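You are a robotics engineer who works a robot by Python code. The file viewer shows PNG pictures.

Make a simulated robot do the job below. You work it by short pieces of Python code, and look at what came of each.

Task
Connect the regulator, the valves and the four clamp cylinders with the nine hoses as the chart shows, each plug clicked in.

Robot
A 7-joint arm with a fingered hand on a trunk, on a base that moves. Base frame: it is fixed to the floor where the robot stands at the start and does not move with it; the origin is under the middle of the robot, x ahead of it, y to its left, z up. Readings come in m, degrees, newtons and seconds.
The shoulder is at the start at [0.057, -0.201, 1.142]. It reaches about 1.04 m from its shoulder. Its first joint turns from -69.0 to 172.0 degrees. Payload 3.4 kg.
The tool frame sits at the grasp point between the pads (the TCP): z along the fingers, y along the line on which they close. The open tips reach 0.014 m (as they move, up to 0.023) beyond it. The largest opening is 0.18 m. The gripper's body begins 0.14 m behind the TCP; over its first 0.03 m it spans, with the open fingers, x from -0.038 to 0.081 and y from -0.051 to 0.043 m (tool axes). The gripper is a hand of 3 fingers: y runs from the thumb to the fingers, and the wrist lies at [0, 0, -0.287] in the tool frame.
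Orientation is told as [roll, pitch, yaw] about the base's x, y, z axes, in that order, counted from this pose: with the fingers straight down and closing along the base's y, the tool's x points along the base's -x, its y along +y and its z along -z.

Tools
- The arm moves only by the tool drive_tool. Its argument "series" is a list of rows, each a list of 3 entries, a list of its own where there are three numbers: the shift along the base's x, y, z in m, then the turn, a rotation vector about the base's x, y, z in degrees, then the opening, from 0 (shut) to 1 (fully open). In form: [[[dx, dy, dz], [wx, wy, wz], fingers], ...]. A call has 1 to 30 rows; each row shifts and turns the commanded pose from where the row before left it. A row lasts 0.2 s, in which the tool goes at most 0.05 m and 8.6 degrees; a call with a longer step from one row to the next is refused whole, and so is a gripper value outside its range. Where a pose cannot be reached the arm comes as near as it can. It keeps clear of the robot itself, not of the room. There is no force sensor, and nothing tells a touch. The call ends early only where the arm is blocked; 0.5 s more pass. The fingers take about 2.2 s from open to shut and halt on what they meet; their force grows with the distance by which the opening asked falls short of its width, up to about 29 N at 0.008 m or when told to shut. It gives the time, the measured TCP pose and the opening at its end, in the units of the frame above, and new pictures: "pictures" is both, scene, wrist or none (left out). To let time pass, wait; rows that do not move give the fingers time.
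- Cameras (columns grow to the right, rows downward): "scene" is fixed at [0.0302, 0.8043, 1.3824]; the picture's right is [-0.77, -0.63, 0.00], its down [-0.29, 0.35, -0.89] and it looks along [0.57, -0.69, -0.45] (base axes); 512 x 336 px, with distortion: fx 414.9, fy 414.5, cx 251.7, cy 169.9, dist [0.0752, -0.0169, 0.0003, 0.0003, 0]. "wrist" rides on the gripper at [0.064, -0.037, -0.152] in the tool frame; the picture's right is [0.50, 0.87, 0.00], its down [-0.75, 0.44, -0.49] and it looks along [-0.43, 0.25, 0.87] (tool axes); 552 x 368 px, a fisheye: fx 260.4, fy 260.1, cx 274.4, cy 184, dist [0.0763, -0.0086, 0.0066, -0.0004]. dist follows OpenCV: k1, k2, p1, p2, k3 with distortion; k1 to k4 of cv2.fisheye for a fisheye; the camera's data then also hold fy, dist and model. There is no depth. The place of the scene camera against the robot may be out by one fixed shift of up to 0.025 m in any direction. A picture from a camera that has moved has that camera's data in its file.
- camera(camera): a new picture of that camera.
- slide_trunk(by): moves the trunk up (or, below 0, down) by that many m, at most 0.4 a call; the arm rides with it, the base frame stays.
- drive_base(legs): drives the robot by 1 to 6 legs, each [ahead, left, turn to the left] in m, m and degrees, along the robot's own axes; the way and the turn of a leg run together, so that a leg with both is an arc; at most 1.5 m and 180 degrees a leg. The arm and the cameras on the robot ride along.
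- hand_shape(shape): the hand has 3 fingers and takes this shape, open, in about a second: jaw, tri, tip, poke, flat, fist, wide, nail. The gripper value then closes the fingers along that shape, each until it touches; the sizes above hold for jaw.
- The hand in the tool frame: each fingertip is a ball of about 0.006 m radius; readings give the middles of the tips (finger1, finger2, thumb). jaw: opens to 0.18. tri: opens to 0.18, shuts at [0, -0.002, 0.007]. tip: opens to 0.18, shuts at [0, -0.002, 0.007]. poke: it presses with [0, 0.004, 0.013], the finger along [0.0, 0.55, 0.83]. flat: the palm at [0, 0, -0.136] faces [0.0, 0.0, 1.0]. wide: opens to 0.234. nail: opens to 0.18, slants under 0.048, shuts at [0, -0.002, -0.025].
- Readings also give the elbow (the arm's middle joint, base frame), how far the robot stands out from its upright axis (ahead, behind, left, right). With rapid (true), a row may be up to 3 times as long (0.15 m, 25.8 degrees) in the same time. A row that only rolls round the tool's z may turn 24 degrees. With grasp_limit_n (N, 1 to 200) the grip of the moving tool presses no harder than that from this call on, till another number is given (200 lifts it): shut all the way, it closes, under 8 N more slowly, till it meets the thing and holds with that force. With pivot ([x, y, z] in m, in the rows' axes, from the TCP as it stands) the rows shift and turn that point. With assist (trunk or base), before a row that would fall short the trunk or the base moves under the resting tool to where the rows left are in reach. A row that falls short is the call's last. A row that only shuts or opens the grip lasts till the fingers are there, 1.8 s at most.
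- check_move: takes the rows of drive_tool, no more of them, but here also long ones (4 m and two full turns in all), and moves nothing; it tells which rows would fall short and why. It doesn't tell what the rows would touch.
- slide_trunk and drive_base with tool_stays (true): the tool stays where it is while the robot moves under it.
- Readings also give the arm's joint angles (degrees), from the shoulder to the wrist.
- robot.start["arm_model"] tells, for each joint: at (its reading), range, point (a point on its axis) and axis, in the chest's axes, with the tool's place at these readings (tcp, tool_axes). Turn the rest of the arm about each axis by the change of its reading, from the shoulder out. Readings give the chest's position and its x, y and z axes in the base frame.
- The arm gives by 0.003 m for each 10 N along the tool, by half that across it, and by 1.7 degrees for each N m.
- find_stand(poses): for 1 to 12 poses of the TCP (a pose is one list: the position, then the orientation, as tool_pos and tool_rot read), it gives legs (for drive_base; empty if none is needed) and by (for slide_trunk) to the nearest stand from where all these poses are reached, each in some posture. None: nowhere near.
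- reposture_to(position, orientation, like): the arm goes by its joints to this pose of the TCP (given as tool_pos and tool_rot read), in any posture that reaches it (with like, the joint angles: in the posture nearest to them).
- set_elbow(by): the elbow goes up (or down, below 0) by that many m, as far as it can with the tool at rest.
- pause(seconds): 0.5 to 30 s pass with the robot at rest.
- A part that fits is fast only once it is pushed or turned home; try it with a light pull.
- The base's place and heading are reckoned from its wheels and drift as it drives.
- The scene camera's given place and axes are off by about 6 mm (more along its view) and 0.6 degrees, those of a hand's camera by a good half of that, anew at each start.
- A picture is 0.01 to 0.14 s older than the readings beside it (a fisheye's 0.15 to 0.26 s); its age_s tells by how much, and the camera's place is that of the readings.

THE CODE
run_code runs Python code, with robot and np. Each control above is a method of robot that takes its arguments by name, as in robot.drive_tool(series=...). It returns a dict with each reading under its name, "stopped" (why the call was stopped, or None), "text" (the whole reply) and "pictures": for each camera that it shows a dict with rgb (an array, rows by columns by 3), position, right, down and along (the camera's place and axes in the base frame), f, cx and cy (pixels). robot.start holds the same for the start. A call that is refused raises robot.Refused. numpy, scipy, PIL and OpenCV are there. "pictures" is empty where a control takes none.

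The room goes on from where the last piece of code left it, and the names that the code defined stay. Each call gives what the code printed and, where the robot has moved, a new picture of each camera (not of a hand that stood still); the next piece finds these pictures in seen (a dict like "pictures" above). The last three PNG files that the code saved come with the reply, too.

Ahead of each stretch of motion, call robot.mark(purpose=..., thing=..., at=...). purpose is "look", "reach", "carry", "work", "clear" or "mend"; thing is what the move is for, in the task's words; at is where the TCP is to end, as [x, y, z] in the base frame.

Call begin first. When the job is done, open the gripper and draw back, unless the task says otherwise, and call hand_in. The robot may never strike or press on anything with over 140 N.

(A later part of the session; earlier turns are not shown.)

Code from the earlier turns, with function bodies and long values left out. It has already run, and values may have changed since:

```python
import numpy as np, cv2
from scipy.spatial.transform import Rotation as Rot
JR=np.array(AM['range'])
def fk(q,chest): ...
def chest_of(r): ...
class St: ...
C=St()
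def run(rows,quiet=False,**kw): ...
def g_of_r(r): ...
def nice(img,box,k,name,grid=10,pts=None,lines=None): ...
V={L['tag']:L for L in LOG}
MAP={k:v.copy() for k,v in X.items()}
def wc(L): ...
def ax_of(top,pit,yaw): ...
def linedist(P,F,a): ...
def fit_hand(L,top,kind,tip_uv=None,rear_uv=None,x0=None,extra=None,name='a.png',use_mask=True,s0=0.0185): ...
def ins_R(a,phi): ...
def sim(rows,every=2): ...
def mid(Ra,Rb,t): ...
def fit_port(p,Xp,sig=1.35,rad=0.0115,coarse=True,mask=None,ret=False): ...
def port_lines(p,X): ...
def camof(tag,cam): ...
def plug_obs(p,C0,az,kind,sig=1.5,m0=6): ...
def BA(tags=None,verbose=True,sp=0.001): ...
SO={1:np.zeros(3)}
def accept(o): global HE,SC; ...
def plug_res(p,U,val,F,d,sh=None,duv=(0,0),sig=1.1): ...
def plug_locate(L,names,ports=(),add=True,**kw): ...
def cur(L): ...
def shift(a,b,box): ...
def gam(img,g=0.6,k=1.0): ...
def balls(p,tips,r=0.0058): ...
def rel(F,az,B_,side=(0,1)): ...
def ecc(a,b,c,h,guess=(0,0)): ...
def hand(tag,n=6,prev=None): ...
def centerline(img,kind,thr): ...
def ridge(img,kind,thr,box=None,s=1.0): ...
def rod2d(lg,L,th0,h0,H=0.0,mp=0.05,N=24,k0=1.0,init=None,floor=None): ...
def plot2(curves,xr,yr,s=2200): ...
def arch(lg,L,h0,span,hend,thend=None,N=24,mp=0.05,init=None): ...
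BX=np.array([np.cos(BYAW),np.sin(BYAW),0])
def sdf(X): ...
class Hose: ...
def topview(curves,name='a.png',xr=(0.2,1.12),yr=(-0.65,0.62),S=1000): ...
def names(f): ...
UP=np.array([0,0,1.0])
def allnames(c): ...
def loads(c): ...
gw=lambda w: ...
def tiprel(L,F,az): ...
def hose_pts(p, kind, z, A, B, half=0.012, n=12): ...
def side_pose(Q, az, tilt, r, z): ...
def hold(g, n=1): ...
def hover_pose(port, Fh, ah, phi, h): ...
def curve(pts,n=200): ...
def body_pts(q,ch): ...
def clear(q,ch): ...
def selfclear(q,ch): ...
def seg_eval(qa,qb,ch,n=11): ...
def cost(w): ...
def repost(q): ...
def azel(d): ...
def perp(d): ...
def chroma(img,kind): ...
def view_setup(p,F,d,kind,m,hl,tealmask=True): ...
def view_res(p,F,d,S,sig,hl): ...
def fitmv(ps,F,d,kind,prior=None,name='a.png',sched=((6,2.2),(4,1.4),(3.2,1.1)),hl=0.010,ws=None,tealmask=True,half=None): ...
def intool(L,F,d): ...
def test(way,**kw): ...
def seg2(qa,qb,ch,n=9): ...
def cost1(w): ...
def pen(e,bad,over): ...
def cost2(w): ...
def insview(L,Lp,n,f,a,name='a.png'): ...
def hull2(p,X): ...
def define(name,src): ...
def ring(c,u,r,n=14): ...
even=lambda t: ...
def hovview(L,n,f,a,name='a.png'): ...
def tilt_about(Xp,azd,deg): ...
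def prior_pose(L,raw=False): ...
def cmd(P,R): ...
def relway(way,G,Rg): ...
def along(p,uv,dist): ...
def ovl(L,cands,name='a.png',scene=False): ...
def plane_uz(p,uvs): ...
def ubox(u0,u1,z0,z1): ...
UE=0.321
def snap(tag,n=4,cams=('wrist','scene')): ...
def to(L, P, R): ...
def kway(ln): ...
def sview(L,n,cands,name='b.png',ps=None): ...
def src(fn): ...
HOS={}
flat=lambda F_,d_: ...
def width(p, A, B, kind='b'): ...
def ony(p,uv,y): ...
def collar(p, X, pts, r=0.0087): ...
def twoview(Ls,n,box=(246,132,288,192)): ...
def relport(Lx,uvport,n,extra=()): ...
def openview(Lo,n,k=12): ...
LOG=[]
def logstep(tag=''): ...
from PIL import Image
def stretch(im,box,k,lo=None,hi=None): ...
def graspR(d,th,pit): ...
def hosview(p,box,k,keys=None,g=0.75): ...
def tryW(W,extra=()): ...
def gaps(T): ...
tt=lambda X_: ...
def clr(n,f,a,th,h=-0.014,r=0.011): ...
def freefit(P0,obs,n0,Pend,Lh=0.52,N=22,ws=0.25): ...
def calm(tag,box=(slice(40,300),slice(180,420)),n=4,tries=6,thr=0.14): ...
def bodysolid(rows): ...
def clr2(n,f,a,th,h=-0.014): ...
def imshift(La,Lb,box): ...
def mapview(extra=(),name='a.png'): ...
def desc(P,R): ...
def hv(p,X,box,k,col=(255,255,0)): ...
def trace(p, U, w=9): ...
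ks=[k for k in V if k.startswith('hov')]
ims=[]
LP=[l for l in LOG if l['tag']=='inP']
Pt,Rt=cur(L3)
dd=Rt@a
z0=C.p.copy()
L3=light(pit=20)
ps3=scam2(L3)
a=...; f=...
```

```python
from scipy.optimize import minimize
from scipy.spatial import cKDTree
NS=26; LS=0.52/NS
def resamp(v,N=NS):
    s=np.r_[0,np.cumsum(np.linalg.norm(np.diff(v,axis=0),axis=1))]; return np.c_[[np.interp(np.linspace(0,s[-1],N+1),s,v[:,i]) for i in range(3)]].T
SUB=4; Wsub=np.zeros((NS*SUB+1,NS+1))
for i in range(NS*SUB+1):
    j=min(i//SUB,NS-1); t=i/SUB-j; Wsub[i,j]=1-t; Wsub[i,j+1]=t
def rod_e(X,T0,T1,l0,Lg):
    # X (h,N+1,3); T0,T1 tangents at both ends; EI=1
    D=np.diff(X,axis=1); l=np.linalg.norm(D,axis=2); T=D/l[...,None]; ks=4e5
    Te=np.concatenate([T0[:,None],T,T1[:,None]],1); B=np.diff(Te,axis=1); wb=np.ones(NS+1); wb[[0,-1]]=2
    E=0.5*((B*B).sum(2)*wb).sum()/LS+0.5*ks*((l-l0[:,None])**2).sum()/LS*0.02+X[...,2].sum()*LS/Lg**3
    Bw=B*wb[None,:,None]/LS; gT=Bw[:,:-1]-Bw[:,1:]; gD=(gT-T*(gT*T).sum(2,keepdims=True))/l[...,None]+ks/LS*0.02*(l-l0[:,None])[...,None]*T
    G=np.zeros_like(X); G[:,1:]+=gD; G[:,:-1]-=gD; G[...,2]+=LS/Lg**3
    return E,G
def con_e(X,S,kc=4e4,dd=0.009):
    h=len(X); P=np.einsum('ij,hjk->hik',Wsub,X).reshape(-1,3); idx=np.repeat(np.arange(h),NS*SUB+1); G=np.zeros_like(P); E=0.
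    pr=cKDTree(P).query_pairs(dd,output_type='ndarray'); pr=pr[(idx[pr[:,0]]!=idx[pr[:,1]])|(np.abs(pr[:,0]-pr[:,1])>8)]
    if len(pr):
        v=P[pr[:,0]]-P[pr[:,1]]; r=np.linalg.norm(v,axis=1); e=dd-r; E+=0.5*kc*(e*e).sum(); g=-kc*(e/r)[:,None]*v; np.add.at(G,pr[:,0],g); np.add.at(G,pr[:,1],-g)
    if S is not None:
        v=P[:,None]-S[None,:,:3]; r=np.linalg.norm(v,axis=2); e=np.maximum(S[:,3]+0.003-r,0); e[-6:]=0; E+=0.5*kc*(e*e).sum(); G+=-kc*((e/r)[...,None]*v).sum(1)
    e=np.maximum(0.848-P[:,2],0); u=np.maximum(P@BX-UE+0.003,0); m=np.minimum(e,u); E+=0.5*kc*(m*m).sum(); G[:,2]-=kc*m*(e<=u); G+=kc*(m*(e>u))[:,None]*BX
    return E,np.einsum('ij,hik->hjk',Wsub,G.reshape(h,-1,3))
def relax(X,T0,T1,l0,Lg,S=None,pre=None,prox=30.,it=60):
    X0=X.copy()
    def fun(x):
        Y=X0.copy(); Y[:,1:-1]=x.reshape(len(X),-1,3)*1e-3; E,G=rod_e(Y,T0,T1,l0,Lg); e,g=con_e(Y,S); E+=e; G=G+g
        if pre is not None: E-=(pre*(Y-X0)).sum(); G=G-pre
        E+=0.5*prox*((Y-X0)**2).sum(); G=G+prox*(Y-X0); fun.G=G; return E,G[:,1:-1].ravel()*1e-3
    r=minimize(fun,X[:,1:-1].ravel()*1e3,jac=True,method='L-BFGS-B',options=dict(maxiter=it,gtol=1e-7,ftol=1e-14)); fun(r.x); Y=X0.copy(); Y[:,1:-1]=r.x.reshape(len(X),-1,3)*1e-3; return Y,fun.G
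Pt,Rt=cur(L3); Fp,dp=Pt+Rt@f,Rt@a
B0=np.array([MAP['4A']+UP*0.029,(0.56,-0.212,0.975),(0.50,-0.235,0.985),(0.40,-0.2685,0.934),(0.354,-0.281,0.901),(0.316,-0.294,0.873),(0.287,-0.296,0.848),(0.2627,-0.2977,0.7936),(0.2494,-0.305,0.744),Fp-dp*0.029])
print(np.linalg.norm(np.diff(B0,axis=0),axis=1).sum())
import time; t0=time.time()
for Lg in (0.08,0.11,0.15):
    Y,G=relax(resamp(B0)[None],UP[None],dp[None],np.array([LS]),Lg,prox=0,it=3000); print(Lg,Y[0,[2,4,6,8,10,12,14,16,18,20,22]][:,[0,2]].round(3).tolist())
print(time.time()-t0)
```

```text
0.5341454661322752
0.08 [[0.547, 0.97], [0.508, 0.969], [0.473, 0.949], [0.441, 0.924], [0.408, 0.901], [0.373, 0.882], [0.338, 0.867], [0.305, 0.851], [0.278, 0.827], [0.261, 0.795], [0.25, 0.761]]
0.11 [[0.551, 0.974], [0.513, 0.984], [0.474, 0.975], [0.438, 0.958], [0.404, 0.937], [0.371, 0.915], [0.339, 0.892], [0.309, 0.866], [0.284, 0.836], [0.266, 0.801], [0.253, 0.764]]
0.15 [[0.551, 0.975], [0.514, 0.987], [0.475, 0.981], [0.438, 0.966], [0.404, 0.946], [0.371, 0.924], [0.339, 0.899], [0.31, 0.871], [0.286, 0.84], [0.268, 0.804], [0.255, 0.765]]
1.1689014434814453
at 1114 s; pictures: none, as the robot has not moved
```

```python
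LG=0.11
def simcarry(Bx,W,f,a,keys,step=0.006,P0R0=None,it=40,prox=20.,verbose=True):
    Xs=np.array([resamp(HOS[k]) for k in keys]); l0=np.linalg.norm(np.diff(Xs,axis=1),axis=2).mean(1)
    T0=np.tile(UP,(len(keys)+1,1)); T1=-T0.copy(); 
    Xs,_=relax(Xs,T0[:-1],T1[:-1],l0,LG,prox=3e4,it=100)
    E,G=rod_e(Xs,T0[:-1],T1[:-1],l0,LG); G=G+con_e(Xs,None)[1]; pre=np.concatenate([G,np.zeros((1,NS+1,3))])
    X=np.concatenate([Xs,resamp(Bx)[None]]); l0=np.r_[l0,LS]; out=[]; Pp,Rp=P0R0; hist=[]
    for wi,(P,R) in enumerate(W):
        P=np.array(P,float); rv=Rot.from_matrix(R@Rp.T).as_rotvec(); n=int(max(np.linalg.norm(P-Pp)/step,np.degrees(np.linalg.norm(rv))/2,1))+1
        for i in range(1,n+1):
            Pi=Pp+(P-Pp)*i/n; Ri=Rot.from_rotvec(rv*i/n).as_matrix()@Rp; d_=Ri@a; new=Pi+Ri@f-d_*0.029; dl=new-X[-1,-1]
            X[-1]+=dl*np.clip(np.linspace(-3,1,NS+1),0,1)[:,None]; T1[-1]=d_
            A=fing_pts(Pi,Ri,0.011); S=np.vstack([A,(A[:-1]+A[1:])[np.arange(53)%18!=17]/2,np.c_[Pi+BODY[:,:3]@Ri.T,BODY[:,3]*0.8],np.r_[Pi+Ri@f-d_*0.0,0.008],np.r_[Pi+Ri@f+d_*0.01,0.004]])
            X,G=relax(X,T0,T1,l0,LG,S,pre,prox=prox,it=it)
            tl_=X[-1,-1]-X[-1,-2]; tl_/=np.linalg.norm(tl_); kap=np.linalg.norm(tl_-d_)*2/LS; hist.append((wi,np.linalg.norm(G[-1,-1])*LG**3,kap))
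        Pp,Rp=P,R; out.append((X.copy(),S.copy())); H=np.array([h for h in hist if h[0]==wi])
        if verbose: print(wi,P.round(3),'dist %.3f'%np.linalg.norm(X[-1,-1]-X[-1,0]),'force(m of hose) %.2f max %.2f'%(H[-1,1],H[:,1].max()),'curv %.0f max %.0f'%(H[-1,2],H[:,2].max()))
    return out
def simview(out,keys,idx,name='a.png'):
    global HOS
    keep=HOS; ims=[]
    try:
        for i in idx:
            X,S=out[i]; HOS=dict(zip(keys,X)); mapview([S[:54:2],S[-6:-2]],name='tmp_.jpg'); ims.append(cv2.resize(np.array(Image.open('tmp_.jpg')),None,fx=0.55,fy=0.55,interpolation=cv2.INTER_AREA))
    finally: HOS=keep
    while len(ims)%2: ims.append(ims[0]*0+255)
    Image.fromarray(np.vstack([np.hstack(ims[i:i+2]) for i in range(0,len(ims),2)])).save(name)
keys=['R','H1','K1','H2','K2','H3','K3']; th=155
W=[((0.222,-0.30,0.80),thR(170,-10,14)),((0.245,-0.295,0.93),thR(165,-10,10)),((0.30,-0.25,1.09),thR(160,-10,6)),((0.322,-0.12,1.135),thR(152,-20,6)),((0.325,0.02,1.12),thR(145,-30,8)),((0.345,0.085,1.03),insR(a,150)),((0.375,0.078,0.985),insR(a,th)),hov('BC',f,a,th),hov('BC',f,a,th,h=-0.014)]
t0=time.time(); out=simcarry(B0,W,f,a,keys,P0R0=(Pt,Rt)); print(time.time()-t0); simview(out,keys+['H4'],[2,3,4,5,7,8])
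```

```text
0 [ 0.222 -0.3    0.8  ] dist 0.381 force(m of hose) 0.32 max 0.33 curv 5 max 5
1 [ 0.245 -0.295  0.93 ] dist 0.333 force(m of hose) 0.25 max 0.32 curv 7 max 7
2 [ 0.3  -0.25  1.09] dist 0.311 force(m of hose) 0.27 max 0.77 curv 20 max 21
3 [ 0.322 -0.12   1.135] dist 0.327 force(m of hose) 0.26 max 0.29 curv 19 max 20
4 [0.325 0.02  1.12 ] dist 0.379 force(m of hose) 0.27 max 0.27 curv 19 max 20
5 [0.345 0.085 1.03 ] dist 0.379 force(m of hose) 0.27 max 0.28 curv 19 max 19
6 [0.375 0.078 0.985] dist 0.348 force(m of hose) 0.25 max 0.26 curv 14 max 18
7 [0.41  0.066 0.973] dist 0.317 force(m of hose) 0.27 max 0.27 curv 11 max 13
8 [0.41  0.066 0.931] dist 0.315 force(m of hose) 0.24 max 0.25 curv 10 max 11
99.36574721336365
at 1114 s; pictures: a.png
```

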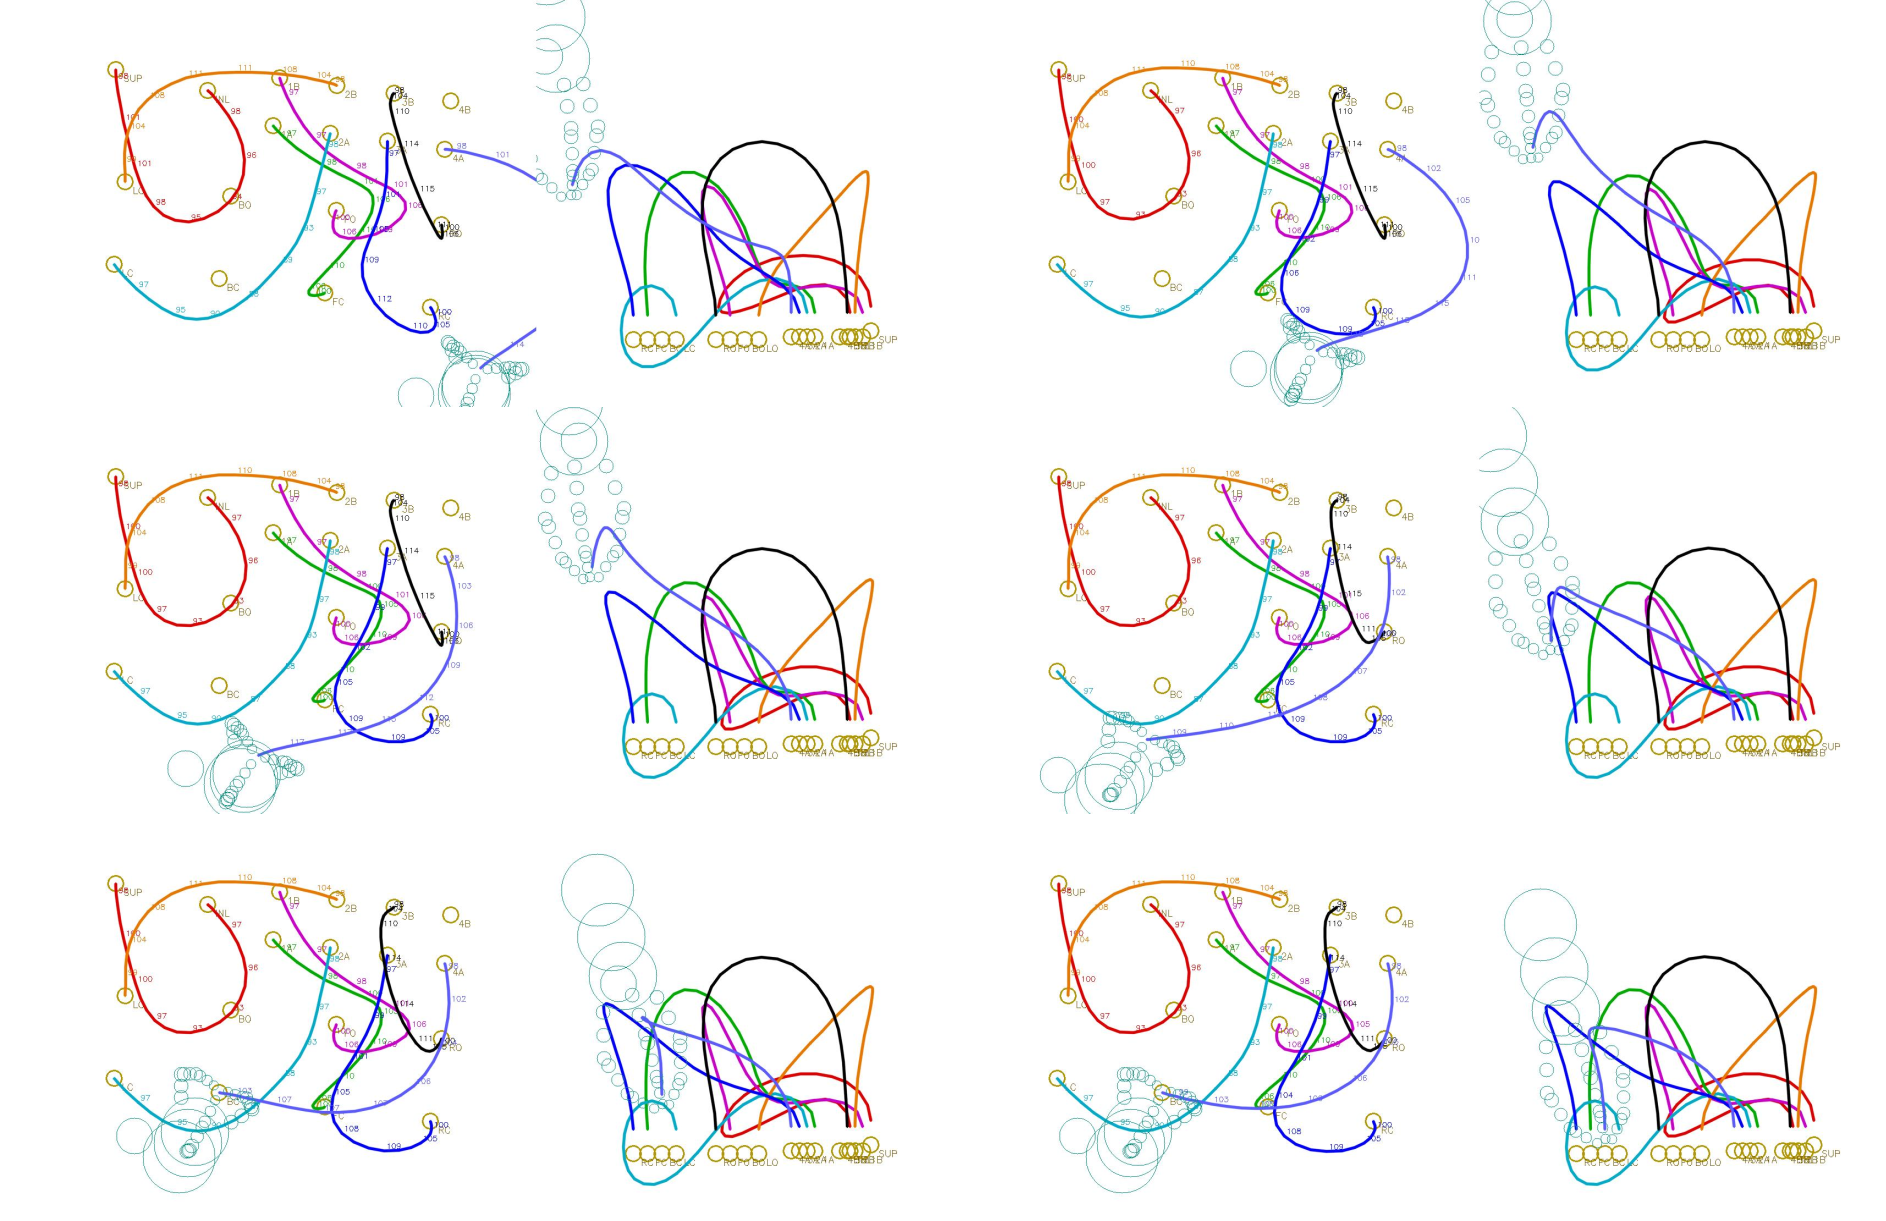

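```python
th=158
W=[((0.220,-0.30,0.80),thR(170,-10,13)),((0.243,-0.295,0.93),thR(165,-10,9)),((0.295,-0.25,1.09),thR(160,-10,5)),((0.318,-0.12,1.138),thR(152,-20,5)),((0.318,0.02,1.125),thR(146,-30,7)),((0.338,0.088,1.035),insR(a,150)),((0.372,0.080,0.985),insR(a,th)),hov('BC',f,a,th)]
print(tryW(W,[hov('BC',f,a,th,h=-0.024)]))
way=[cmd(np.array(P,float),R)+(g_of_r(0.011),) for P,R in W]; rows=prep(way,box=3,v=0.042); print(bodysolid(rows))
P_,R_,G_=poses_of(rows); XH=allh(()); tipc=[]
for P,R in zip(P_,R_):
    P,R=uncmd(P,R); Q=np.array([P+R@(f+a*t) for t in (-0.02,-0.01,0,0.014)]); tipc.append(round(1e3*np.linalg.norm(Q[:,None]-XH[None],axis=2).min()-10))
print(tipc)
```

```text
would fall short: row 4, 5, 6, 7, 8, 9 (row 4: joint 4 at its end (1 is at the shoulder); short by 0.115 m and 6.0 degrees; another posture of the arm reaches the last pose; with assist the robot looks for a place from which the r
26 would fall short: row 4, 5, 6, 7, 8 (row 4: joint 4 at its end (1 is at the shoulder); short by 0.115 m and 6.0 degrees; another posture of the arm reaches the last pose; with assist the robot looks f
hose  [190 187 179 170 156 139 125 109  92  76  66  61  51  40  25  22  32  47  38  18  20  28  27  12  -2  -8  -7]
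solid [ 39  38  34  32  33  32  38  55  85 120 135 155 175 192 206 218 223 223 221 213 189 159 125  92  67  56  54]
body  [151 151 152 154 154 146 135 124 116 111 113 121 128 130 130 132 137 145 145 130 113  93  73  49  22   7   1]
[ 24  25  31  49  77 107 138 171 195 218 243 271 294 313 327 338 344 344 342 332 310 279 246 213 187 175 172]
[305, 300, 285, 262, 236, 211, 187, 168, 151, 132, 112, 95, 77, 56, 37, 30, 38, 58, 37, 30, 32, 54, 78, 87, 98, 100, 100]
at 1114 s; pictures: scene, wrist
```

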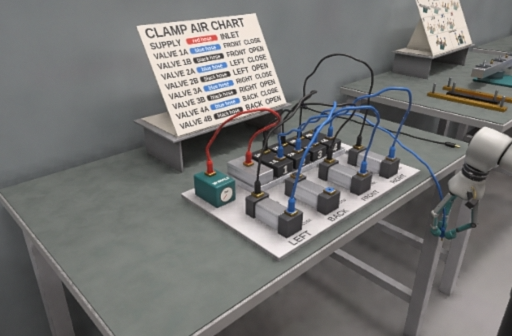

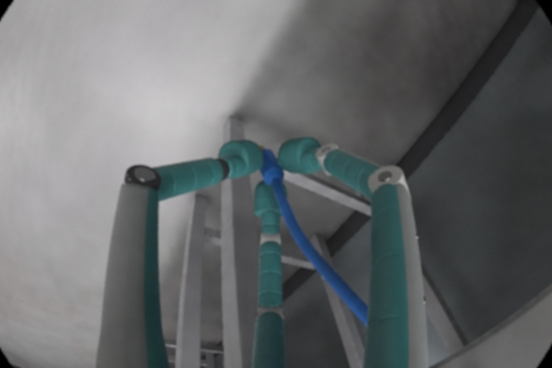

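```python
am=robot.start['arm_model']; print(type(am)); 
js=am['joints'] if isinstance(am,dict) and 'joints' in am else am
print(js if len(str(js))<2500 else str(js)[:2500])
print(JR); print(C.r['text'][:1500]); print(SO)
import types; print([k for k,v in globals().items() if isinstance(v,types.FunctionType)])
```

```text
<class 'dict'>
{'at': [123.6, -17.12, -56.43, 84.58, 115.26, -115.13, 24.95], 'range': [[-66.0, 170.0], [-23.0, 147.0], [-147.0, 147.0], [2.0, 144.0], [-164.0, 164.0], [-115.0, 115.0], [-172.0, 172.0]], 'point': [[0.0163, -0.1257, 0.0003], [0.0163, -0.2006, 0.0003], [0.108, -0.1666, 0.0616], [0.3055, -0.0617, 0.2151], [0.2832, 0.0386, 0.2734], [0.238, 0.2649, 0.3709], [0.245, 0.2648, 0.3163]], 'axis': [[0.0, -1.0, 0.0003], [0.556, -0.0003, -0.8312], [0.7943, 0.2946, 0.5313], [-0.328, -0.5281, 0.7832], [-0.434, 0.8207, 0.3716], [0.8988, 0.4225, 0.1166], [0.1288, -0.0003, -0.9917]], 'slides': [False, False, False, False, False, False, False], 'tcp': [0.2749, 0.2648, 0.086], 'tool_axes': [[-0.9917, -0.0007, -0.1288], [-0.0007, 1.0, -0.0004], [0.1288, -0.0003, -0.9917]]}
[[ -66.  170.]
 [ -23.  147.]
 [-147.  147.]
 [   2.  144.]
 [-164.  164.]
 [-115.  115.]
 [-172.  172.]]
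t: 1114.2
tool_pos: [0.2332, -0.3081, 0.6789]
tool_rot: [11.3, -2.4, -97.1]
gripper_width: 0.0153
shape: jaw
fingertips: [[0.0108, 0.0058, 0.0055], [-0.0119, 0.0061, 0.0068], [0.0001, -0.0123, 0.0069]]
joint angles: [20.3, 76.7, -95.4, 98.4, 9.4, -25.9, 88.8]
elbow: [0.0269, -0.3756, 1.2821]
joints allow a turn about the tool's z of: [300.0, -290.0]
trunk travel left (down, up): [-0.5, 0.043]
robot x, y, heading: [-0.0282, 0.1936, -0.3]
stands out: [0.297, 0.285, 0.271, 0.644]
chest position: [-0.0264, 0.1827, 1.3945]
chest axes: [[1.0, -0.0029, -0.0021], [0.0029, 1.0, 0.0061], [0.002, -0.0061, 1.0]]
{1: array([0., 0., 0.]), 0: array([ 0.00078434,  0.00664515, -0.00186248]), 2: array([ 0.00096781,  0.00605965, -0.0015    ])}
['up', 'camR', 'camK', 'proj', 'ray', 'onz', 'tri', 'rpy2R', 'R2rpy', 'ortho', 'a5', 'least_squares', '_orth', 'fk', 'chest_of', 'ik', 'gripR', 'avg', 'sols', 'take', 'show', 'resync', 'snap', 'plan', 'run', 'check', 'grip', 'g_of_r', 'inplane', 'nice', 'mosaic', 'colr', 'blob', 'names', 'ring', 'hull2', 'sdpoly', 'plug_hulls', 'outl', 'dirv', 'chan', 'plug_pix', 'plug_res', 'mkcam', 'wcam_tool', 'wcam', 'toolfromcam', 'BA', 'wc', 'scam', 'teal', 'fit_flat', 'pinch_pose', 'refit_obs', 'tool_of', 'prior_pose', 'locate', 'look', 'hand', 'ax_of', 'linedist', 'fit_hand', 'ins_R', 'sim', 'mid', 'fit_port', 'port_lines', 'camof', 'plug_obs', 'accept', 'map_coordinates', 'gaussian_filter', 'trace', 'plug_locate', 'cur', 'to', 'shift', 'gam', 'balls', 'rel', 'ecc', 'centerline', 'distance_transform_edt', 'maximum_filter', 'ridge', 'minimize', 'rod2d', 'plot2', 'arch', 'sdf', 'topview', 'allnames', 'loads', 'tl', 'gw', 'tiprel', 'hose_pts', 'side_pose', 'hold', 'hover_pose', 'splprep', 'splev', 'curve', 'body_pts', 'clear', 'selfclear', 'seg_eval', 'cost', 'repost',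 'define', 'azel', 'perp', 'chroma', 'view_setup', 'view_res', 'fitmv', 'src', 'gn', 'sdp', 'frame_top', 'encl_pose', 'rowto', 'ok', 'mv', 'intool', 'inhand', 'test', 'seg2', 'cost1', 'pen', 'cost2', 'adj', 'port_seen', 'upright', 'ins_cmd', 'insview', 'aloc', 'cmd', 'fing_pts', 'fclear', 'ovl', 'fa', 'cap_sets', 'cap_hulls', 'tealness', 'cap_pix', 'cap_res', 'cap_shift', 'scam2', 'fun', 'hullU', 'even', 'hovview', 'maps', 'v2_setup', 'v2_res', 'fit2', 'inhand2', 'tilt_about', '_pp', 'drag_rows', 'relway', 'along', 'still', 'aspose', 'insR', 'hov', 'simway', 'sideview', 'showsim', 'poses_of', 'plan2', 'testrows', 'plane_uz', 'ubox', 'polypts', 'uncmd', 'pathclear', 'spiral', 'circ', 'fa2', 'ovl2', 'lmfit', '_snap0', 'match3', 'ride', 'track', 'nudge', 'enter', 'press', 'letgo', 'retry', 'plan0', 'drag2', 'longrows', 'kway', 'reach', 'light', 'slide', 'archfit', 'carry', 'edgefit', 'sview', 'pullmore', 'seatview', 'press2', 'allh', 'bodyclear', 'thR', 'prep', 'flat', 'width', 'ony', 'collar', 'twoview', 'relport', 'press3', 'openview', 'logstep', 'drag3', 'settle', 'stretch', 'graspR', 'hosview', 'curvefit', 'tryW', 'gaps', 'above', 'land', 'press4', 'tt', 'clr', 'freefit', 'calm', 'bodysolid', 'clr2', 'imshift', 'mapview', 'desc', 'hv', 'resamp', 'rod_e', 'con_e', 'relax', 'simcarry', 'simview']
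at 1114 s; pictures: none, as the robot has not moved
```

```python
ch=chest_of(C.r); q=C.q.copy()
for q4 in (100,110,120,130,140,144):
    q[3]=q4; o=fk(q,ch); print(q4,np.linalg.norm(o[2][5]-o[2][1]).round(3),np.linalg.norm(o[2][6]-o[2][1]).round(3))
print(o[2][1]); sh_=o[2][1]
for P,R in W: print(np.round(P,3),np.linalg.norm(np.array(P)-0.287*R[:,2]-sh_).round(3),np.linalg.norm(np.array(P)-0.232*R[:,2]-sh_).round(3))
print(robot.check_move(series=longrows(way))['text'])
sim(rows,2)
```

```text
100 0.538 0.587
110 0.491 0.537
120 0.441 0.484
130 0.388 0.428
140 0.332 0.368
144 0.309 0.344
[-0.01070431 -0.01794452  1.39357107]
[ 0.22 -0.3   0.8 ] 0.447 0.492
[ 0.243 -0.295  0.93 ] 0.386 0.419
[ 0.295 -0.25   1.09 ] 0.362 0.373
[ 0.318 -0.12   1.138] 0.321 0.325
[0.318 0.02  1.125] 0.304 0.311
[0.338 0.088 1.035] 0.33 0.354
[0.372 0.08  0.985] 0.36 0.392
[0.41  0.066 0.973] 0.391 0.425
would fall short: row 4, 5, 6, 7, 8 (row 4: joint 4 at its end (1 is at the shoulder); short by 0.115 m and 6.0 degrees; another posture of the arm reaches the last pose; with assist the robot looks for a place from which the rows are in reach)
fingertips at the last pose, as now bent (base frame): [[0.418, 0.065, 0.966], [0.409, 0.045, 0.966], [0.398, 0.061, 0.96]]
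0 [ 0.235 -0.308  0.686] [ 21.  77. -96. 100.  11. -26.  88.] 0.0 0.0 elb [ 0.03 -0.39  1.28] wr [ 0.18 -0.29  0.97]
2 [ 0.228 -0.307  0.739] [ 21.  85. -95. 109.  10. -27.  89.] 0.0 0.0 elb [ 0.01 -0.4   1.33] wr [ 0.17 -0.29  1.02]
4 [ 0.225 -0.305  0.819] [ 23.  96. -92. 122.  18. -30.  84.] 0.0 0.0 elb [-0.02 -0.4   1.4 ] wr [ 0.17 -0.29  1.1 ]
6 [ 0.237 -0.301  0.898] [ 23. 104. -81. 132.  38. -36.  72.] 0.1 0.0 elb [-0.03 -0.4   1.45] wr [ 0.19 -0.29  1.18]
8 [ 0.257 -0.288  0.974] [ 25. 110. -68. 140.  59. -45.  64.] 0.0 0.0 elb [-0.04 -0.39  1.49] wr [ 0.22 -0.28  1.26]
10 [ 0.281 -0.267  1.048] [ 29. 112. -54. 143.  77. -57.  61.] 0.0 0.0 elb [-0.05 -0.39  1.5 ] wr [ 0.25 -0.26  1.33]
12 [ 0.3   -0.221  1.1  ] [ 32. 104. -41. 144.  87. -73.  68.] 4.3 0.8 elb [-0.03 -0.4   1.47] wr [ 0.28 -0.22  1.39]
14 [ 0.312 -0.147  1.126] [ 40.  83. -34. 144.  90. -98.  84.] 17.2 3.1 elb [ 0.05 -0.4   1.36] wr [ 0.29 -0.14  1.41]
16 [ 0.317 -0.069  1.132] [  50.   63.  -40.  144.   90. -114.  103.] 26.8 4.9 elb [ 0.15 -0.35  1.29] wr [ 0.29 -0.06  1.42]
18 [0.319 0.006 1.116] [  62.   50.  -58.  144.   85. -115.  121.] 30.2 5.4 elb [ 0.23 -0.29  1.28] wr [0.28 0.03 1.4 ]
20 [0.331 0.06  1.063] [  63.   39.  -78.  144.   66. -115.  130.] 23.6 3.6 elb [ 0.28 -0.24  1.26] wr [0.27 0.1  1.34]
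22 [0.363 0.075 1.002] [  58.   39.  -89.  143.   45. -111.  123.] 0.0 0.0 elb [ 0.26 -0.24  1.22] wr [0.28 0.13 1.27]
24 [0.403 0.062 0.974] [  58.   42.  -90.  136.   41. -102.  113.] 0.0 0.0 elb [ 0.25 -0.25  1.23] wr [0.32 0.11 1.24]
25 [0.409 0.06  0.972] [  58.   42.  -90.  135.   41. -101.  113.] 0.0 0.0 elb [ 0.25 -0.25  1.23] wr [0.33 0.11 1.24]
at 1114 s; pictures: scene, wrist
```

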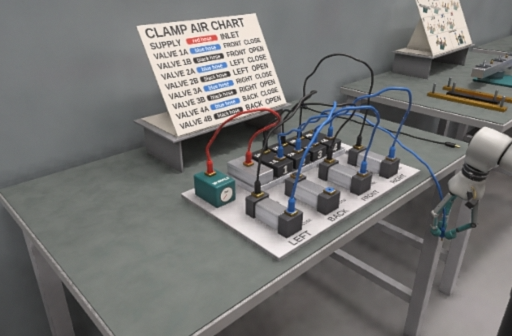

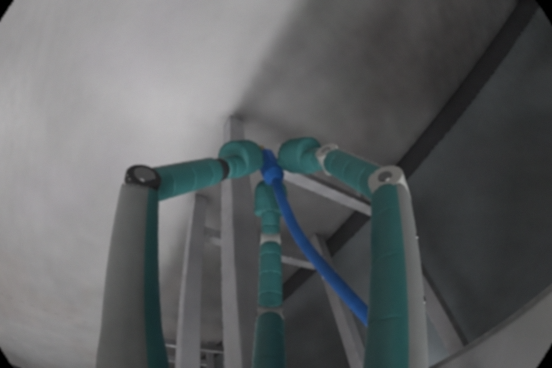

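```python
def mk(x1,z1,ln,th1=150,yd=0.10,xd=0.348):
    return [((0.222,-0.30,0.80),thR(170,-10,13)),((0.255,-0.298,0.93),thR(165,-10,7)),((0.325,-0.275,1.09),thR(160,-10,ln)),((x1,-0.16,z1),thR(th1+4,-20,ln)),((x1,0.0,z1-0.005),thR(th1,-30,ln)),((xd,yd-0.01,1.11),thR(th1+3,-30,ln+2)),((xd,yd,1.02),thR(155,-25,13)),((0.375,0.084,0.985),insR(a,th)),hov('BC',f,a,th)]
for x1,z1,ln in ((0.36,1.15,0),(0.375,1.155,0),(0.39,1.16,0),(0.39,1.16,6),(0.375,1.155,-6),(0.41,1.16,8)):
    Wt=mk(x1,z1,ln); print(x1,z1,ln,tryW(Wt,[hov('BC',f,a,th,h=-0.024)])[:160])
```

```text
0.36 1.15 0 would fall short: row 6, 7, 8 (row 6: joint 4, 6 at its end (1 is at the shoulder); short by 0.01 m and 1.0 degrees; another posture of the arm reaches the last
0.375 1.155 0 would fall short: row 7, 8 (row 7: joint 4, 6 at its end (1 is at the shoulder); short by 0.078 m and 10.0 degrees; another posture of the arm reaches the last 
0.39 1.16 0 would fall short: row 7, 8 (row 7: joint 4, 6 at its end (1 is at the shoulder); short by 0.078 m and 10.0 degrees; another posture of the arm reaches the last 
0.39 1.16 6 would fall short: row 6, 7, 8 (row 6: joint 4, 6 at its end (1 is at the shoulder); short by 0.071 m and 2.0 degrees; another posture of the arm reaches the las
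0.375 1.155 -6 would fall short: row 7 (row 7: joint 4, 6 at its end (1 is at the shoulder); short by 0.047 m and 9.0 degrees; another posture of the arm reaches the last pose
0.41 1.16 8 would fall short: row 6, 7, 8 (row 6: joint 4, 6 at its end (1 is at the shoulder); short by 0.06 m and 2.0 degrees; another posture of the arm reaches the last
at 1114 s; pictures: scene, wrist
```

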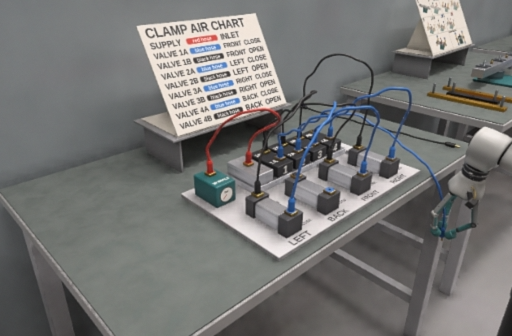

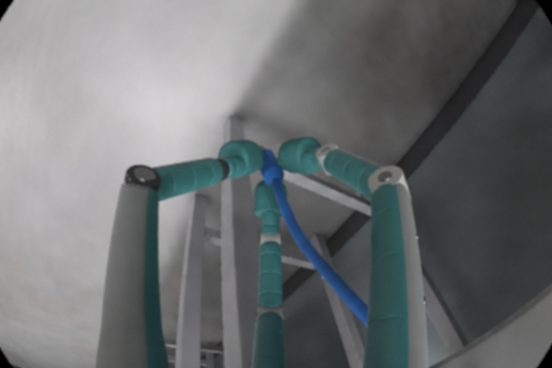

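```python
def tryS(W,sh,extra=()):
    s=np.r_[sh,0]; wy=[(C.cp-s,C.cR,0)]+[(lambda c:(c[0]-s,c[1],0))(cmd(np.array(P,float),R)) for P,R in list(W)+list(extra)]
    return robot.check_move(series=longrows(wy))['text'][:130].replace('\n',' ')
for sh in ((-0.05,0),(-0.07,0),(-0.09,0),(-0.11,0),(-0.07,-0.07),(-0.09,-0.07),(-0.09,-0.12)):
    print(sh,tryS(W,sh,[hov('BC',f,a,th,h=-0.024)]))
fk_,ak_=fa2(L3,15,14,0)
for sh in ((0,0),(-0.07,-0.07),(-0.09,-0.07),(-0.09,-0.12)):
    print(sh,'4B',tryS([((0.24,-0.31,0.89),thR(165)),((0.45,-0.30,1.03),insR(ak_,97)),hov('4B',fk_,ak_,58),hov('4B',fk_,ak_,58,h=-0.024),((0.60,-0.42,0.95),thR(170,-25,4)),((0.60,-0.42,0.855),thR(195,-25,4))],sh))
```

```text
(-0.05, 0) would fall short: row 6, 7, 8 (row 6: joint 4, 6 at its end (1 is at the shoulder); short by 0.093 m and 4.0 degrees; another post
(-0.07, 0) every row is in reach fingertips at the last pose, as now bent (base frame): [[0.488, 0.065, 0.914], [0.479, 0.045, 0.914], [0.468
(-0.09, 0) every row is in reach fingertips at the last pose, as now bent (base frame): [[0.508, 0.065, 0.914], [0.499, 0.045, 0.914], [0.488
(-0.11, 0) every row is in reach fingertips at the last pose, as now bent (base frame): [[0.528, 0.065, 0.914], [0.519, 0.045, 0.914], [0.508
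(-0.07, -0.07) every row is in reach fingertips at the last pose, as now bent (base frame): [[0.488, 0.135, 0.914], [0.479, 0.115, 0.914], [0.468
(-0.09, -0.07) every row is in reach fingertips at the last pose, as now bent (base frame): [[0.508, 0.135, 0.914], [0.499, 0.115, 0.914], [0.488
(-0.09, -0.12) every row is in reach fingertips at the last pose, as now bent (base frame): [[0.508, 0.185, 0.914], [0.499, 0.165, 0.914], [0.488
(0, 0) 4B every row is in reach fingertips at the last pose, as now bent (base frame): [[0.601, -0.415, 0.846], [0.606, -0.436, 0.846], [0.5
(-0.07, -0.07) 4B would fall short: row 4, 5, 6, 7 (row 4: the arm is stretched; short by 0.007 m and 1.0 degrees; the last pose is in reach with th
(-0.09, -0.07) 4B would fall short: row 4, 5, 6, 7 (row 4: the arm is stretched; short by 0.024 m and 5.0 degrees; the last pose is in reach with th
(-0.09, -0.12) 4B would fall short: row 4, 5, 6, 7 (row 4: the arm is stretched; short by 0.02 m and 4.0 degrees; the last pose is in reach with the
at 1114 s; pictures: scene, wrist
```

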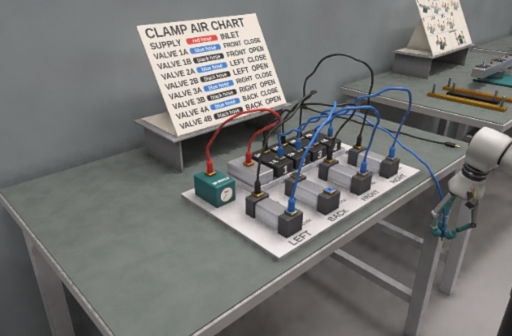

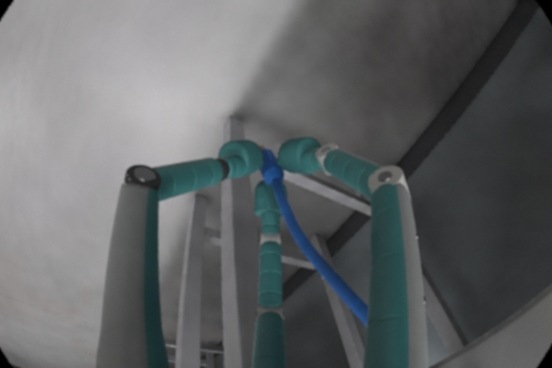

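```python
def mk2(xd,yd,az,ln,th2,x1=0.365):
    return [((0.222,-0.30,0.80),thR(170,-10,13)),((0.255,-0.298,0.93),thR(165,-10,7)),((0.325,-0.275,1.09),thR(160,-10,0)),((x1,-0.16,1.15),thR(156,az,ln)),((x1,0.0,1.145),thR(155,az,ln)),((xd,yd-0.01,1.10),thR(158,az,ln)),((xd,yd,1.0),thR(160,az,ln)),((0.385,0.084,0.978),thR(th2,-25,9)),hov('BC',f,a,th2)]
for xd,yd in ((0.34,0.10),(0.33,0.12)):
  for az,ln in ((0,0),(180,6),(90,8),(135,8)):
    Wt=mk2(xd,yd,az,ln,160); wy=[cmd(np.array(P,float),R)+(g_of_r(0.011),) for P,R in Wt]; rw=plan2(wy,box=3,v=0.045); pc=np.array(pathclear(rw,XH))
    print(xd,yd,az,ln,[tryS(Wt,(s_,0))[:60] for s_ in (0,0.015)],pc[:,0][-14:])
```

```text
0.34 0.1 0 0 ['every row is in reach fingertips at the last pose, as now be', 'would fall short: row 7, 8 (row 7: joint 3, 4 at its end (1 '] [ 32  22  21  35  32  10  11  15  13   8  -2 -10  -6  -6]
0.34 0.1 180 6 ['every row is in reach fingertips at the last pose, as now be', 'every row is in reach fingertips at the last pose, as now be'] [ 27  20  24  47  17  11  13  12   5   0  -6 -10  -6  -6]
0.34 0.1 90 8 ['would fall short: row 7, 8 (row 7: joint 4, 6 at its end (1 ', 'would fall short: row 7, 8, 9, 10 (row 7: joint 2, 4 at its '] [ 27  21  23  43  20   9  11  11   5   4  -4 -10  -6  -6]
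0.34 0.1 135 8 ['every row is in reach fingertips at the last pose, as now be', 'every row is in reach fingertips at the last pose, as now be'] [ 22  20  33  31  11   9  10   3   2   1  -5 -10  -6  -6]
0.33 0.12 0 0 ['every row is in reach fingertips at the last pose, as now be', 'would fall short: row 7, 8 (row 7: joint 3, 4 at its end (1 '] [26 21 25 46 18 16 28 34 27 14 -1 -9 -6 -6]
0.33 0.12 180 6 ['every row is in reach fingertips at the last pose, as now be', 'every row is in reach fingertips at the last pose, as now be'] [ 21  21  38  28  13  22  30  30  22   4  -6 -10  -6  -6]
0.33 0.12 90 8 ['would fall short: row 7, 8, 9, 10 (row 7: joint 2, 4 at its ', 'would fall short: row 7, 8, 9, 10 (row 7: joint 2, 4 at its '] [ 22  20  35  30  13  21  29  29  23   9  -4 -10  -6  -6]
0.33 0.12 135 8 ['every row is in reach fingertips at the last pose, as now be', 'every row is in reach fingertips at the last pose, as now be'] [ 21  22  41  24  14  22  27  22  19   4  -5 -10  -6  -6]
at 1114 s; pictures: scene, wrist
```

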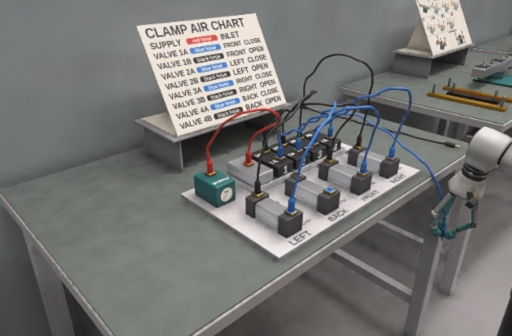

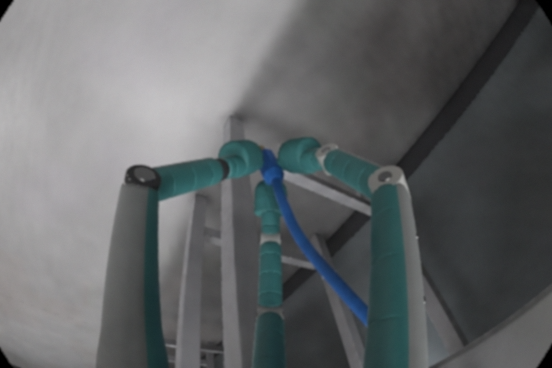

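```python
th=158
W=[((0.222,-0.30,0.80),thR(170,-10,13)),((0.255,-0.298,0.93),thR(165,-10,7)),((0.322,-0.272,1.09),thR(160)),((0.352,-0.16,1.148),thR(155,165,6)),((0.350,-0.01,1.142),thR(153,165,7)),((0.333,0.088,1.09),thR(158,165,7)),((0.336,0.102,1.0),thR(160,165,5)),((0.385,0.08,0.978),thR(th,-22,10)),hov('BC',f,a,th)]
print([tryS(W,(s_,0),[hov('BC',f,a,th,h=-0.024)])[:70] for s_ in (0,0.015,0.025)])
way=[cmd(np.array(P,float),R)+(g_of_r(0.011),) for P,R in W]; rows=prep(way,box=3,v=0.044); print(robot.check_move(series=rows[:30])['text'][:200])
P_,R_,G_=poses_of(rows); tipc=[]
for P,R in zip(P_,R_):
    P,R=uncmd(P,R); Q=np.array([P+R@(f+a*t) for t in (-0.02,-0.01,0,0.014)]); tipc.append(round(1e3*np.linalg.norm(Q[:,None]-XH[None],axis=2).min()-10))
print(tipc); print(bodysolid(rows)); sim(rows,3)
out=simcarry(B0,W,f,a,['H3','K3'],P0R0=(Pt,Rt),step=0.008); simview(out,['H3','K3','H4'],[3,4,5,6])
```

```text
['every row is in reach fingertips at the last pose, as now bent (base f', 'every row is in reach fingertips at the last pose, as now bent (base f', 'every row is in reach fingertips at the last pose, as now bent (base f']
27 every row is in reach
fingertips at the last pose, as now bent (base frame): [[0.418, 0.065, 0.966], [0.41, 0.045, 0.966], [0.398, 0.062, 0.96]]
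hose  [190 187 178 167 150 131 113  93  76  65  64  61  53  40  27  17  23  39  22  11  13  14   7   5  -3  -9  -6  -7]
solid [ 39  38  33  31  30  27  34  61  98 123 143 166 186 205 220 230 229 227 221 206 185 156 123  92  70  59  55  54]
body  [151 151 151 153 150 139 124 111 102  97 106 121 135 137 139 139 139 143 140 120  98  73  48  28  15   6   2   1]
every row is in reach
fingertips at the last pose, as now bent (base frame): [[0.418, 0.065, 0.966], [0.41, 0.045, 0.966], [0.398, 0.061, 0.959]]
[305, 300, 283, 258, 229, 201, 176, 155, 136, 116, 99, 82, 59, 33, 10, 7, 25, 39, 16, 18, 38, 67, 83, 92, 98, 102, 101, 100]
[ 24  25  31  51  81 112 145 175 198 224 254 283 307 326 341 350 349 347 339 324 301 270 236 209 192 180 174 172]
0 [ 0.235 -0.308  0.686] [ 21.  78. -96. 100.  11. -26.  88.] 0.0 0.0 elb [ 0.03 -0.39  1.28] wr [ 0.18 -0.29  0.97]
3 [ 0.227 -0.306  0.787] [ 23.  91. -94. 117.  14. -29.  86.] 0.0 0.0 elb [-0.   -0.4   1.37] wr [ 0.17 -0.29  1.07]
6 [ 0.252 -0.303  0.913] [ 25. 104. -77. 133.  50. -41.  65.] 0.1 0.0 elb [-0.03 -0.4   1.45] wr [ 0.21 -0.3   1.2 ]
9 [ 0.298 -0.287  1.033] [ 34. 104. -56. 135.  81. -65.  55.] 0.0 0.0 elb [-0.04 -0.4   1.46] wr [ 0.29 -0.28  1.32]
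12 [ 0.337 -0.218  1.12 ] [ 44.  87. -40. 133.  94. -96.  68.] 0.1 0.0 elb [ 0.03 -0.4   1.38] wr [ 0.35 -0.22  1.41]
15 [ 0.35  -0.096  1.144] [  55.   66.  -42.  136.   98. -112.   92.] 0.0 0.0 elb [ 0.15 -0.36  1.31] wr [ 0.38 -0.1   1.43]
18 [0.341 0.028 1.118] [  58.   49.  -51.  138.   94. -114.  109.] 0.0 0.0 elb [ 0.23 -0.29  1.27] wr [0.38 0.02 1.4 ]
21 [0.338 0.09  1.026] [  51.   41.  -64.  137.   73. -109.  108.] 0.0 0.0 elb [ 0.24 -0.25  1.21] wr [0.36 0.08 1.31]
24 [0.394 0.068 0.976] [  48.   41.  -77.  135.   44. -106.  107.] 0.0 0.0 elb [ 0.23 -0.25  1.19] wr [0.33 0.1  1.25]
26 [0.409 0.06  0.972] [  48.   40.  -80.  134.   37. -107.  107.] 0.0 0.0 elb [ 0.23 -0.24  1.19] wr [0.33 0.11 1.24]
0 [ 0.222 -0.3    0.8  ] dist 0.381 force(m of hose) 0.33 max 0.35 curv 5 max 6
1 [ 0.255 -0.298  0.93 ] dist 0.324 force(m of hose) 0.27 max 0.35 curv 7 max 7
2 [ 0.322 -0.272  1.09 ] dist 0.296 force(m of hose) 0.24 max 0.26 curv 20 max 20
3 [ 0.352 -0.16   1.148] dist 0.304 force(m of hose) 0.26 max 0.27 curv 19 max 20
4 [ 0.35  -0.01   1.142] dist 0.356 force(m of hose) 0.27 max 0.27 curv 18 max 20
5 [0.333 0.088 1.09 ] dist 0.405 force(m of hose) 0.27 max 0.28 curv 18 max 18
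6 [0.336 0.102 1.   ] dist 0.389 force(m of hose) 0.22 max 0.26 curv 13 max 17
7 [0.385 0.08  0.978] dist 0.342 force(m of hose) 0.23 max 0.24 curv 11 max 13
8 [0.41  0.066 0.973] dist 0.317 force(m of hose) 0.24 max 0.25 curv 10 max 11
at 1114 s; pictures: scene, wrist, a.png
```

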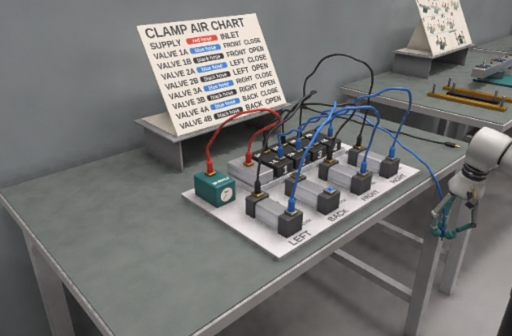

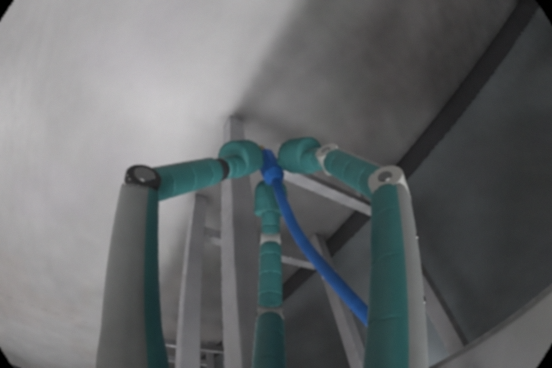

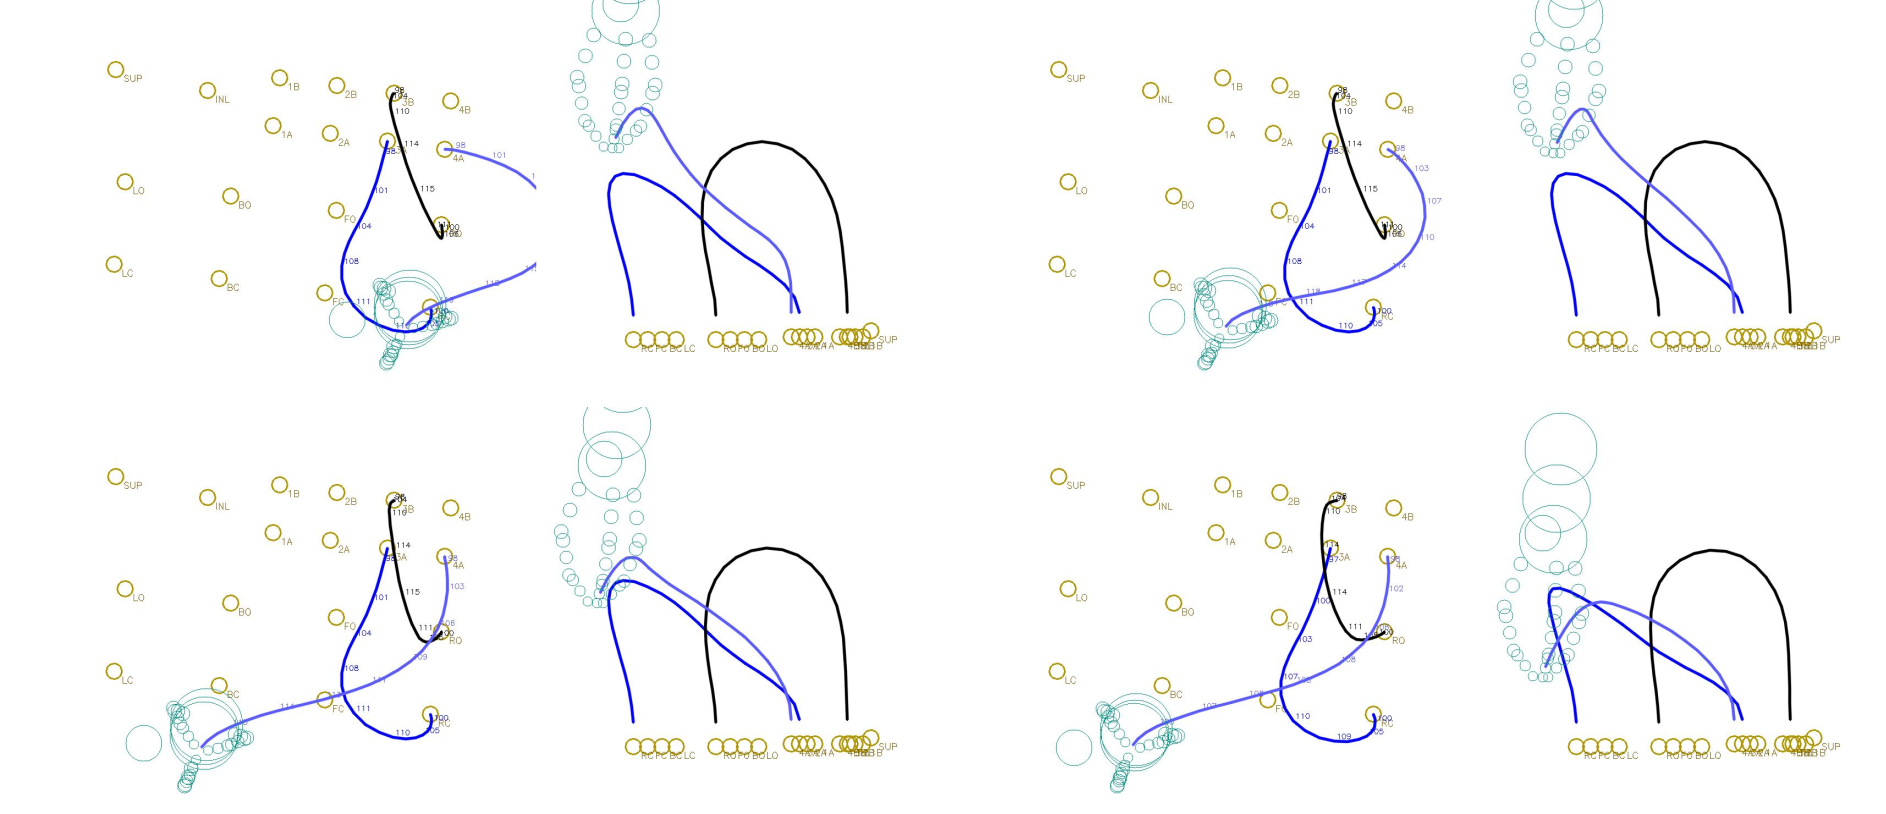

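```python
W[3]=((0.347,-0.16,1.158),thR(155,165,6)); W[4]=((0.346,-0.01,1.148),thR(153,165,7))
way=[cmd(np.array(P,float),R)+(0,) for P,R in W]; rows=plan2(way,box=3,v=0.044); t_=robot.check_move(series=rows)['text']; print(len(rows),t_[:60])
assert t_.startswith('every row')
what='blue hose plug to BACK CLOSE'
robot.mark(purpose='carry',thing=what,at=way[-1][0].round(3).tolist())
run(hold(0,2),grasp_limit_n=13); print(spiral())
ok_=carry([W],what,box=3,v=0.044)
run(hold(0,1),grasp_limit_n=5); print(spiral())
L4=still('hovBC'); aloc(L4,skip=('BC',))
ovl2(L4,[(f,a)],k=10,g=0.6); sview(L4,'BC',[(f,a)])
```

```text
28 every row is in reach
fingertips at the last pose, as now be
t 1115.0 stopped None pos [0.2333, -0.3083, 0.6786] rot [11.3, -2.4, -97.0] w 0.0147 | err mm [-2.5 -0.3 -0.7] deg [-0.17 -0.08 -0.08]
   q [20.2, 76.6, -95.4, 98.4, 9.4, -25.8, 88.8] elbow [0.0269, -0.3756, 1.2821] tip r [10.8 10.8 11. ] z [6.3 5.7 6.4]
tips r [10.8 10.8 11. ] az off [0. 4. 2.]
t 1120.9 stopped None pos [0.4076, 0.0599, 0.9715] rot [19.5, -2.0, -112.6] w 0.014 | err mm [-1.4 -0.2 -0.2] deg [ 0.04 -0.35  0.08]
   q [58.6, 43.0, -91.2, 136.4, 40.8, -101.3, 113.6] elbow [0.251, -0.2473, 1.2365] tip r [11.4 10.8  8.3] z [6.5 5.7 5.8]
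27 tips r [11.4 10.8  8.3] az off [2. 4. 1.]
t 1122.4 stopped None pos [0.4068, 0.0595, 0.9697] rot [19.5, -2.0, -112.6] w 0.0129 | err mm [-2.2 -0.6 -2.1] deg [ 0.04 -0.35  0.08]
   q [58.5, 43.0, -91.3, 136.3, 40.6, -101.2, 113.6] elbow [0.2468, -0.2503, 1.2349] tip r [11.4 10.9 11.9] z [6.5 5.7 5.7]
tips r [11.4 10.9 11.9] az off [2. 3. 3.]
located [0.4095 0.0647 0.9727] vs prior [ 0.5 -1.1  1. ] {'BO': 0.2}
at 1122 s; pictures: scene, wrist, a.png, b.png
```

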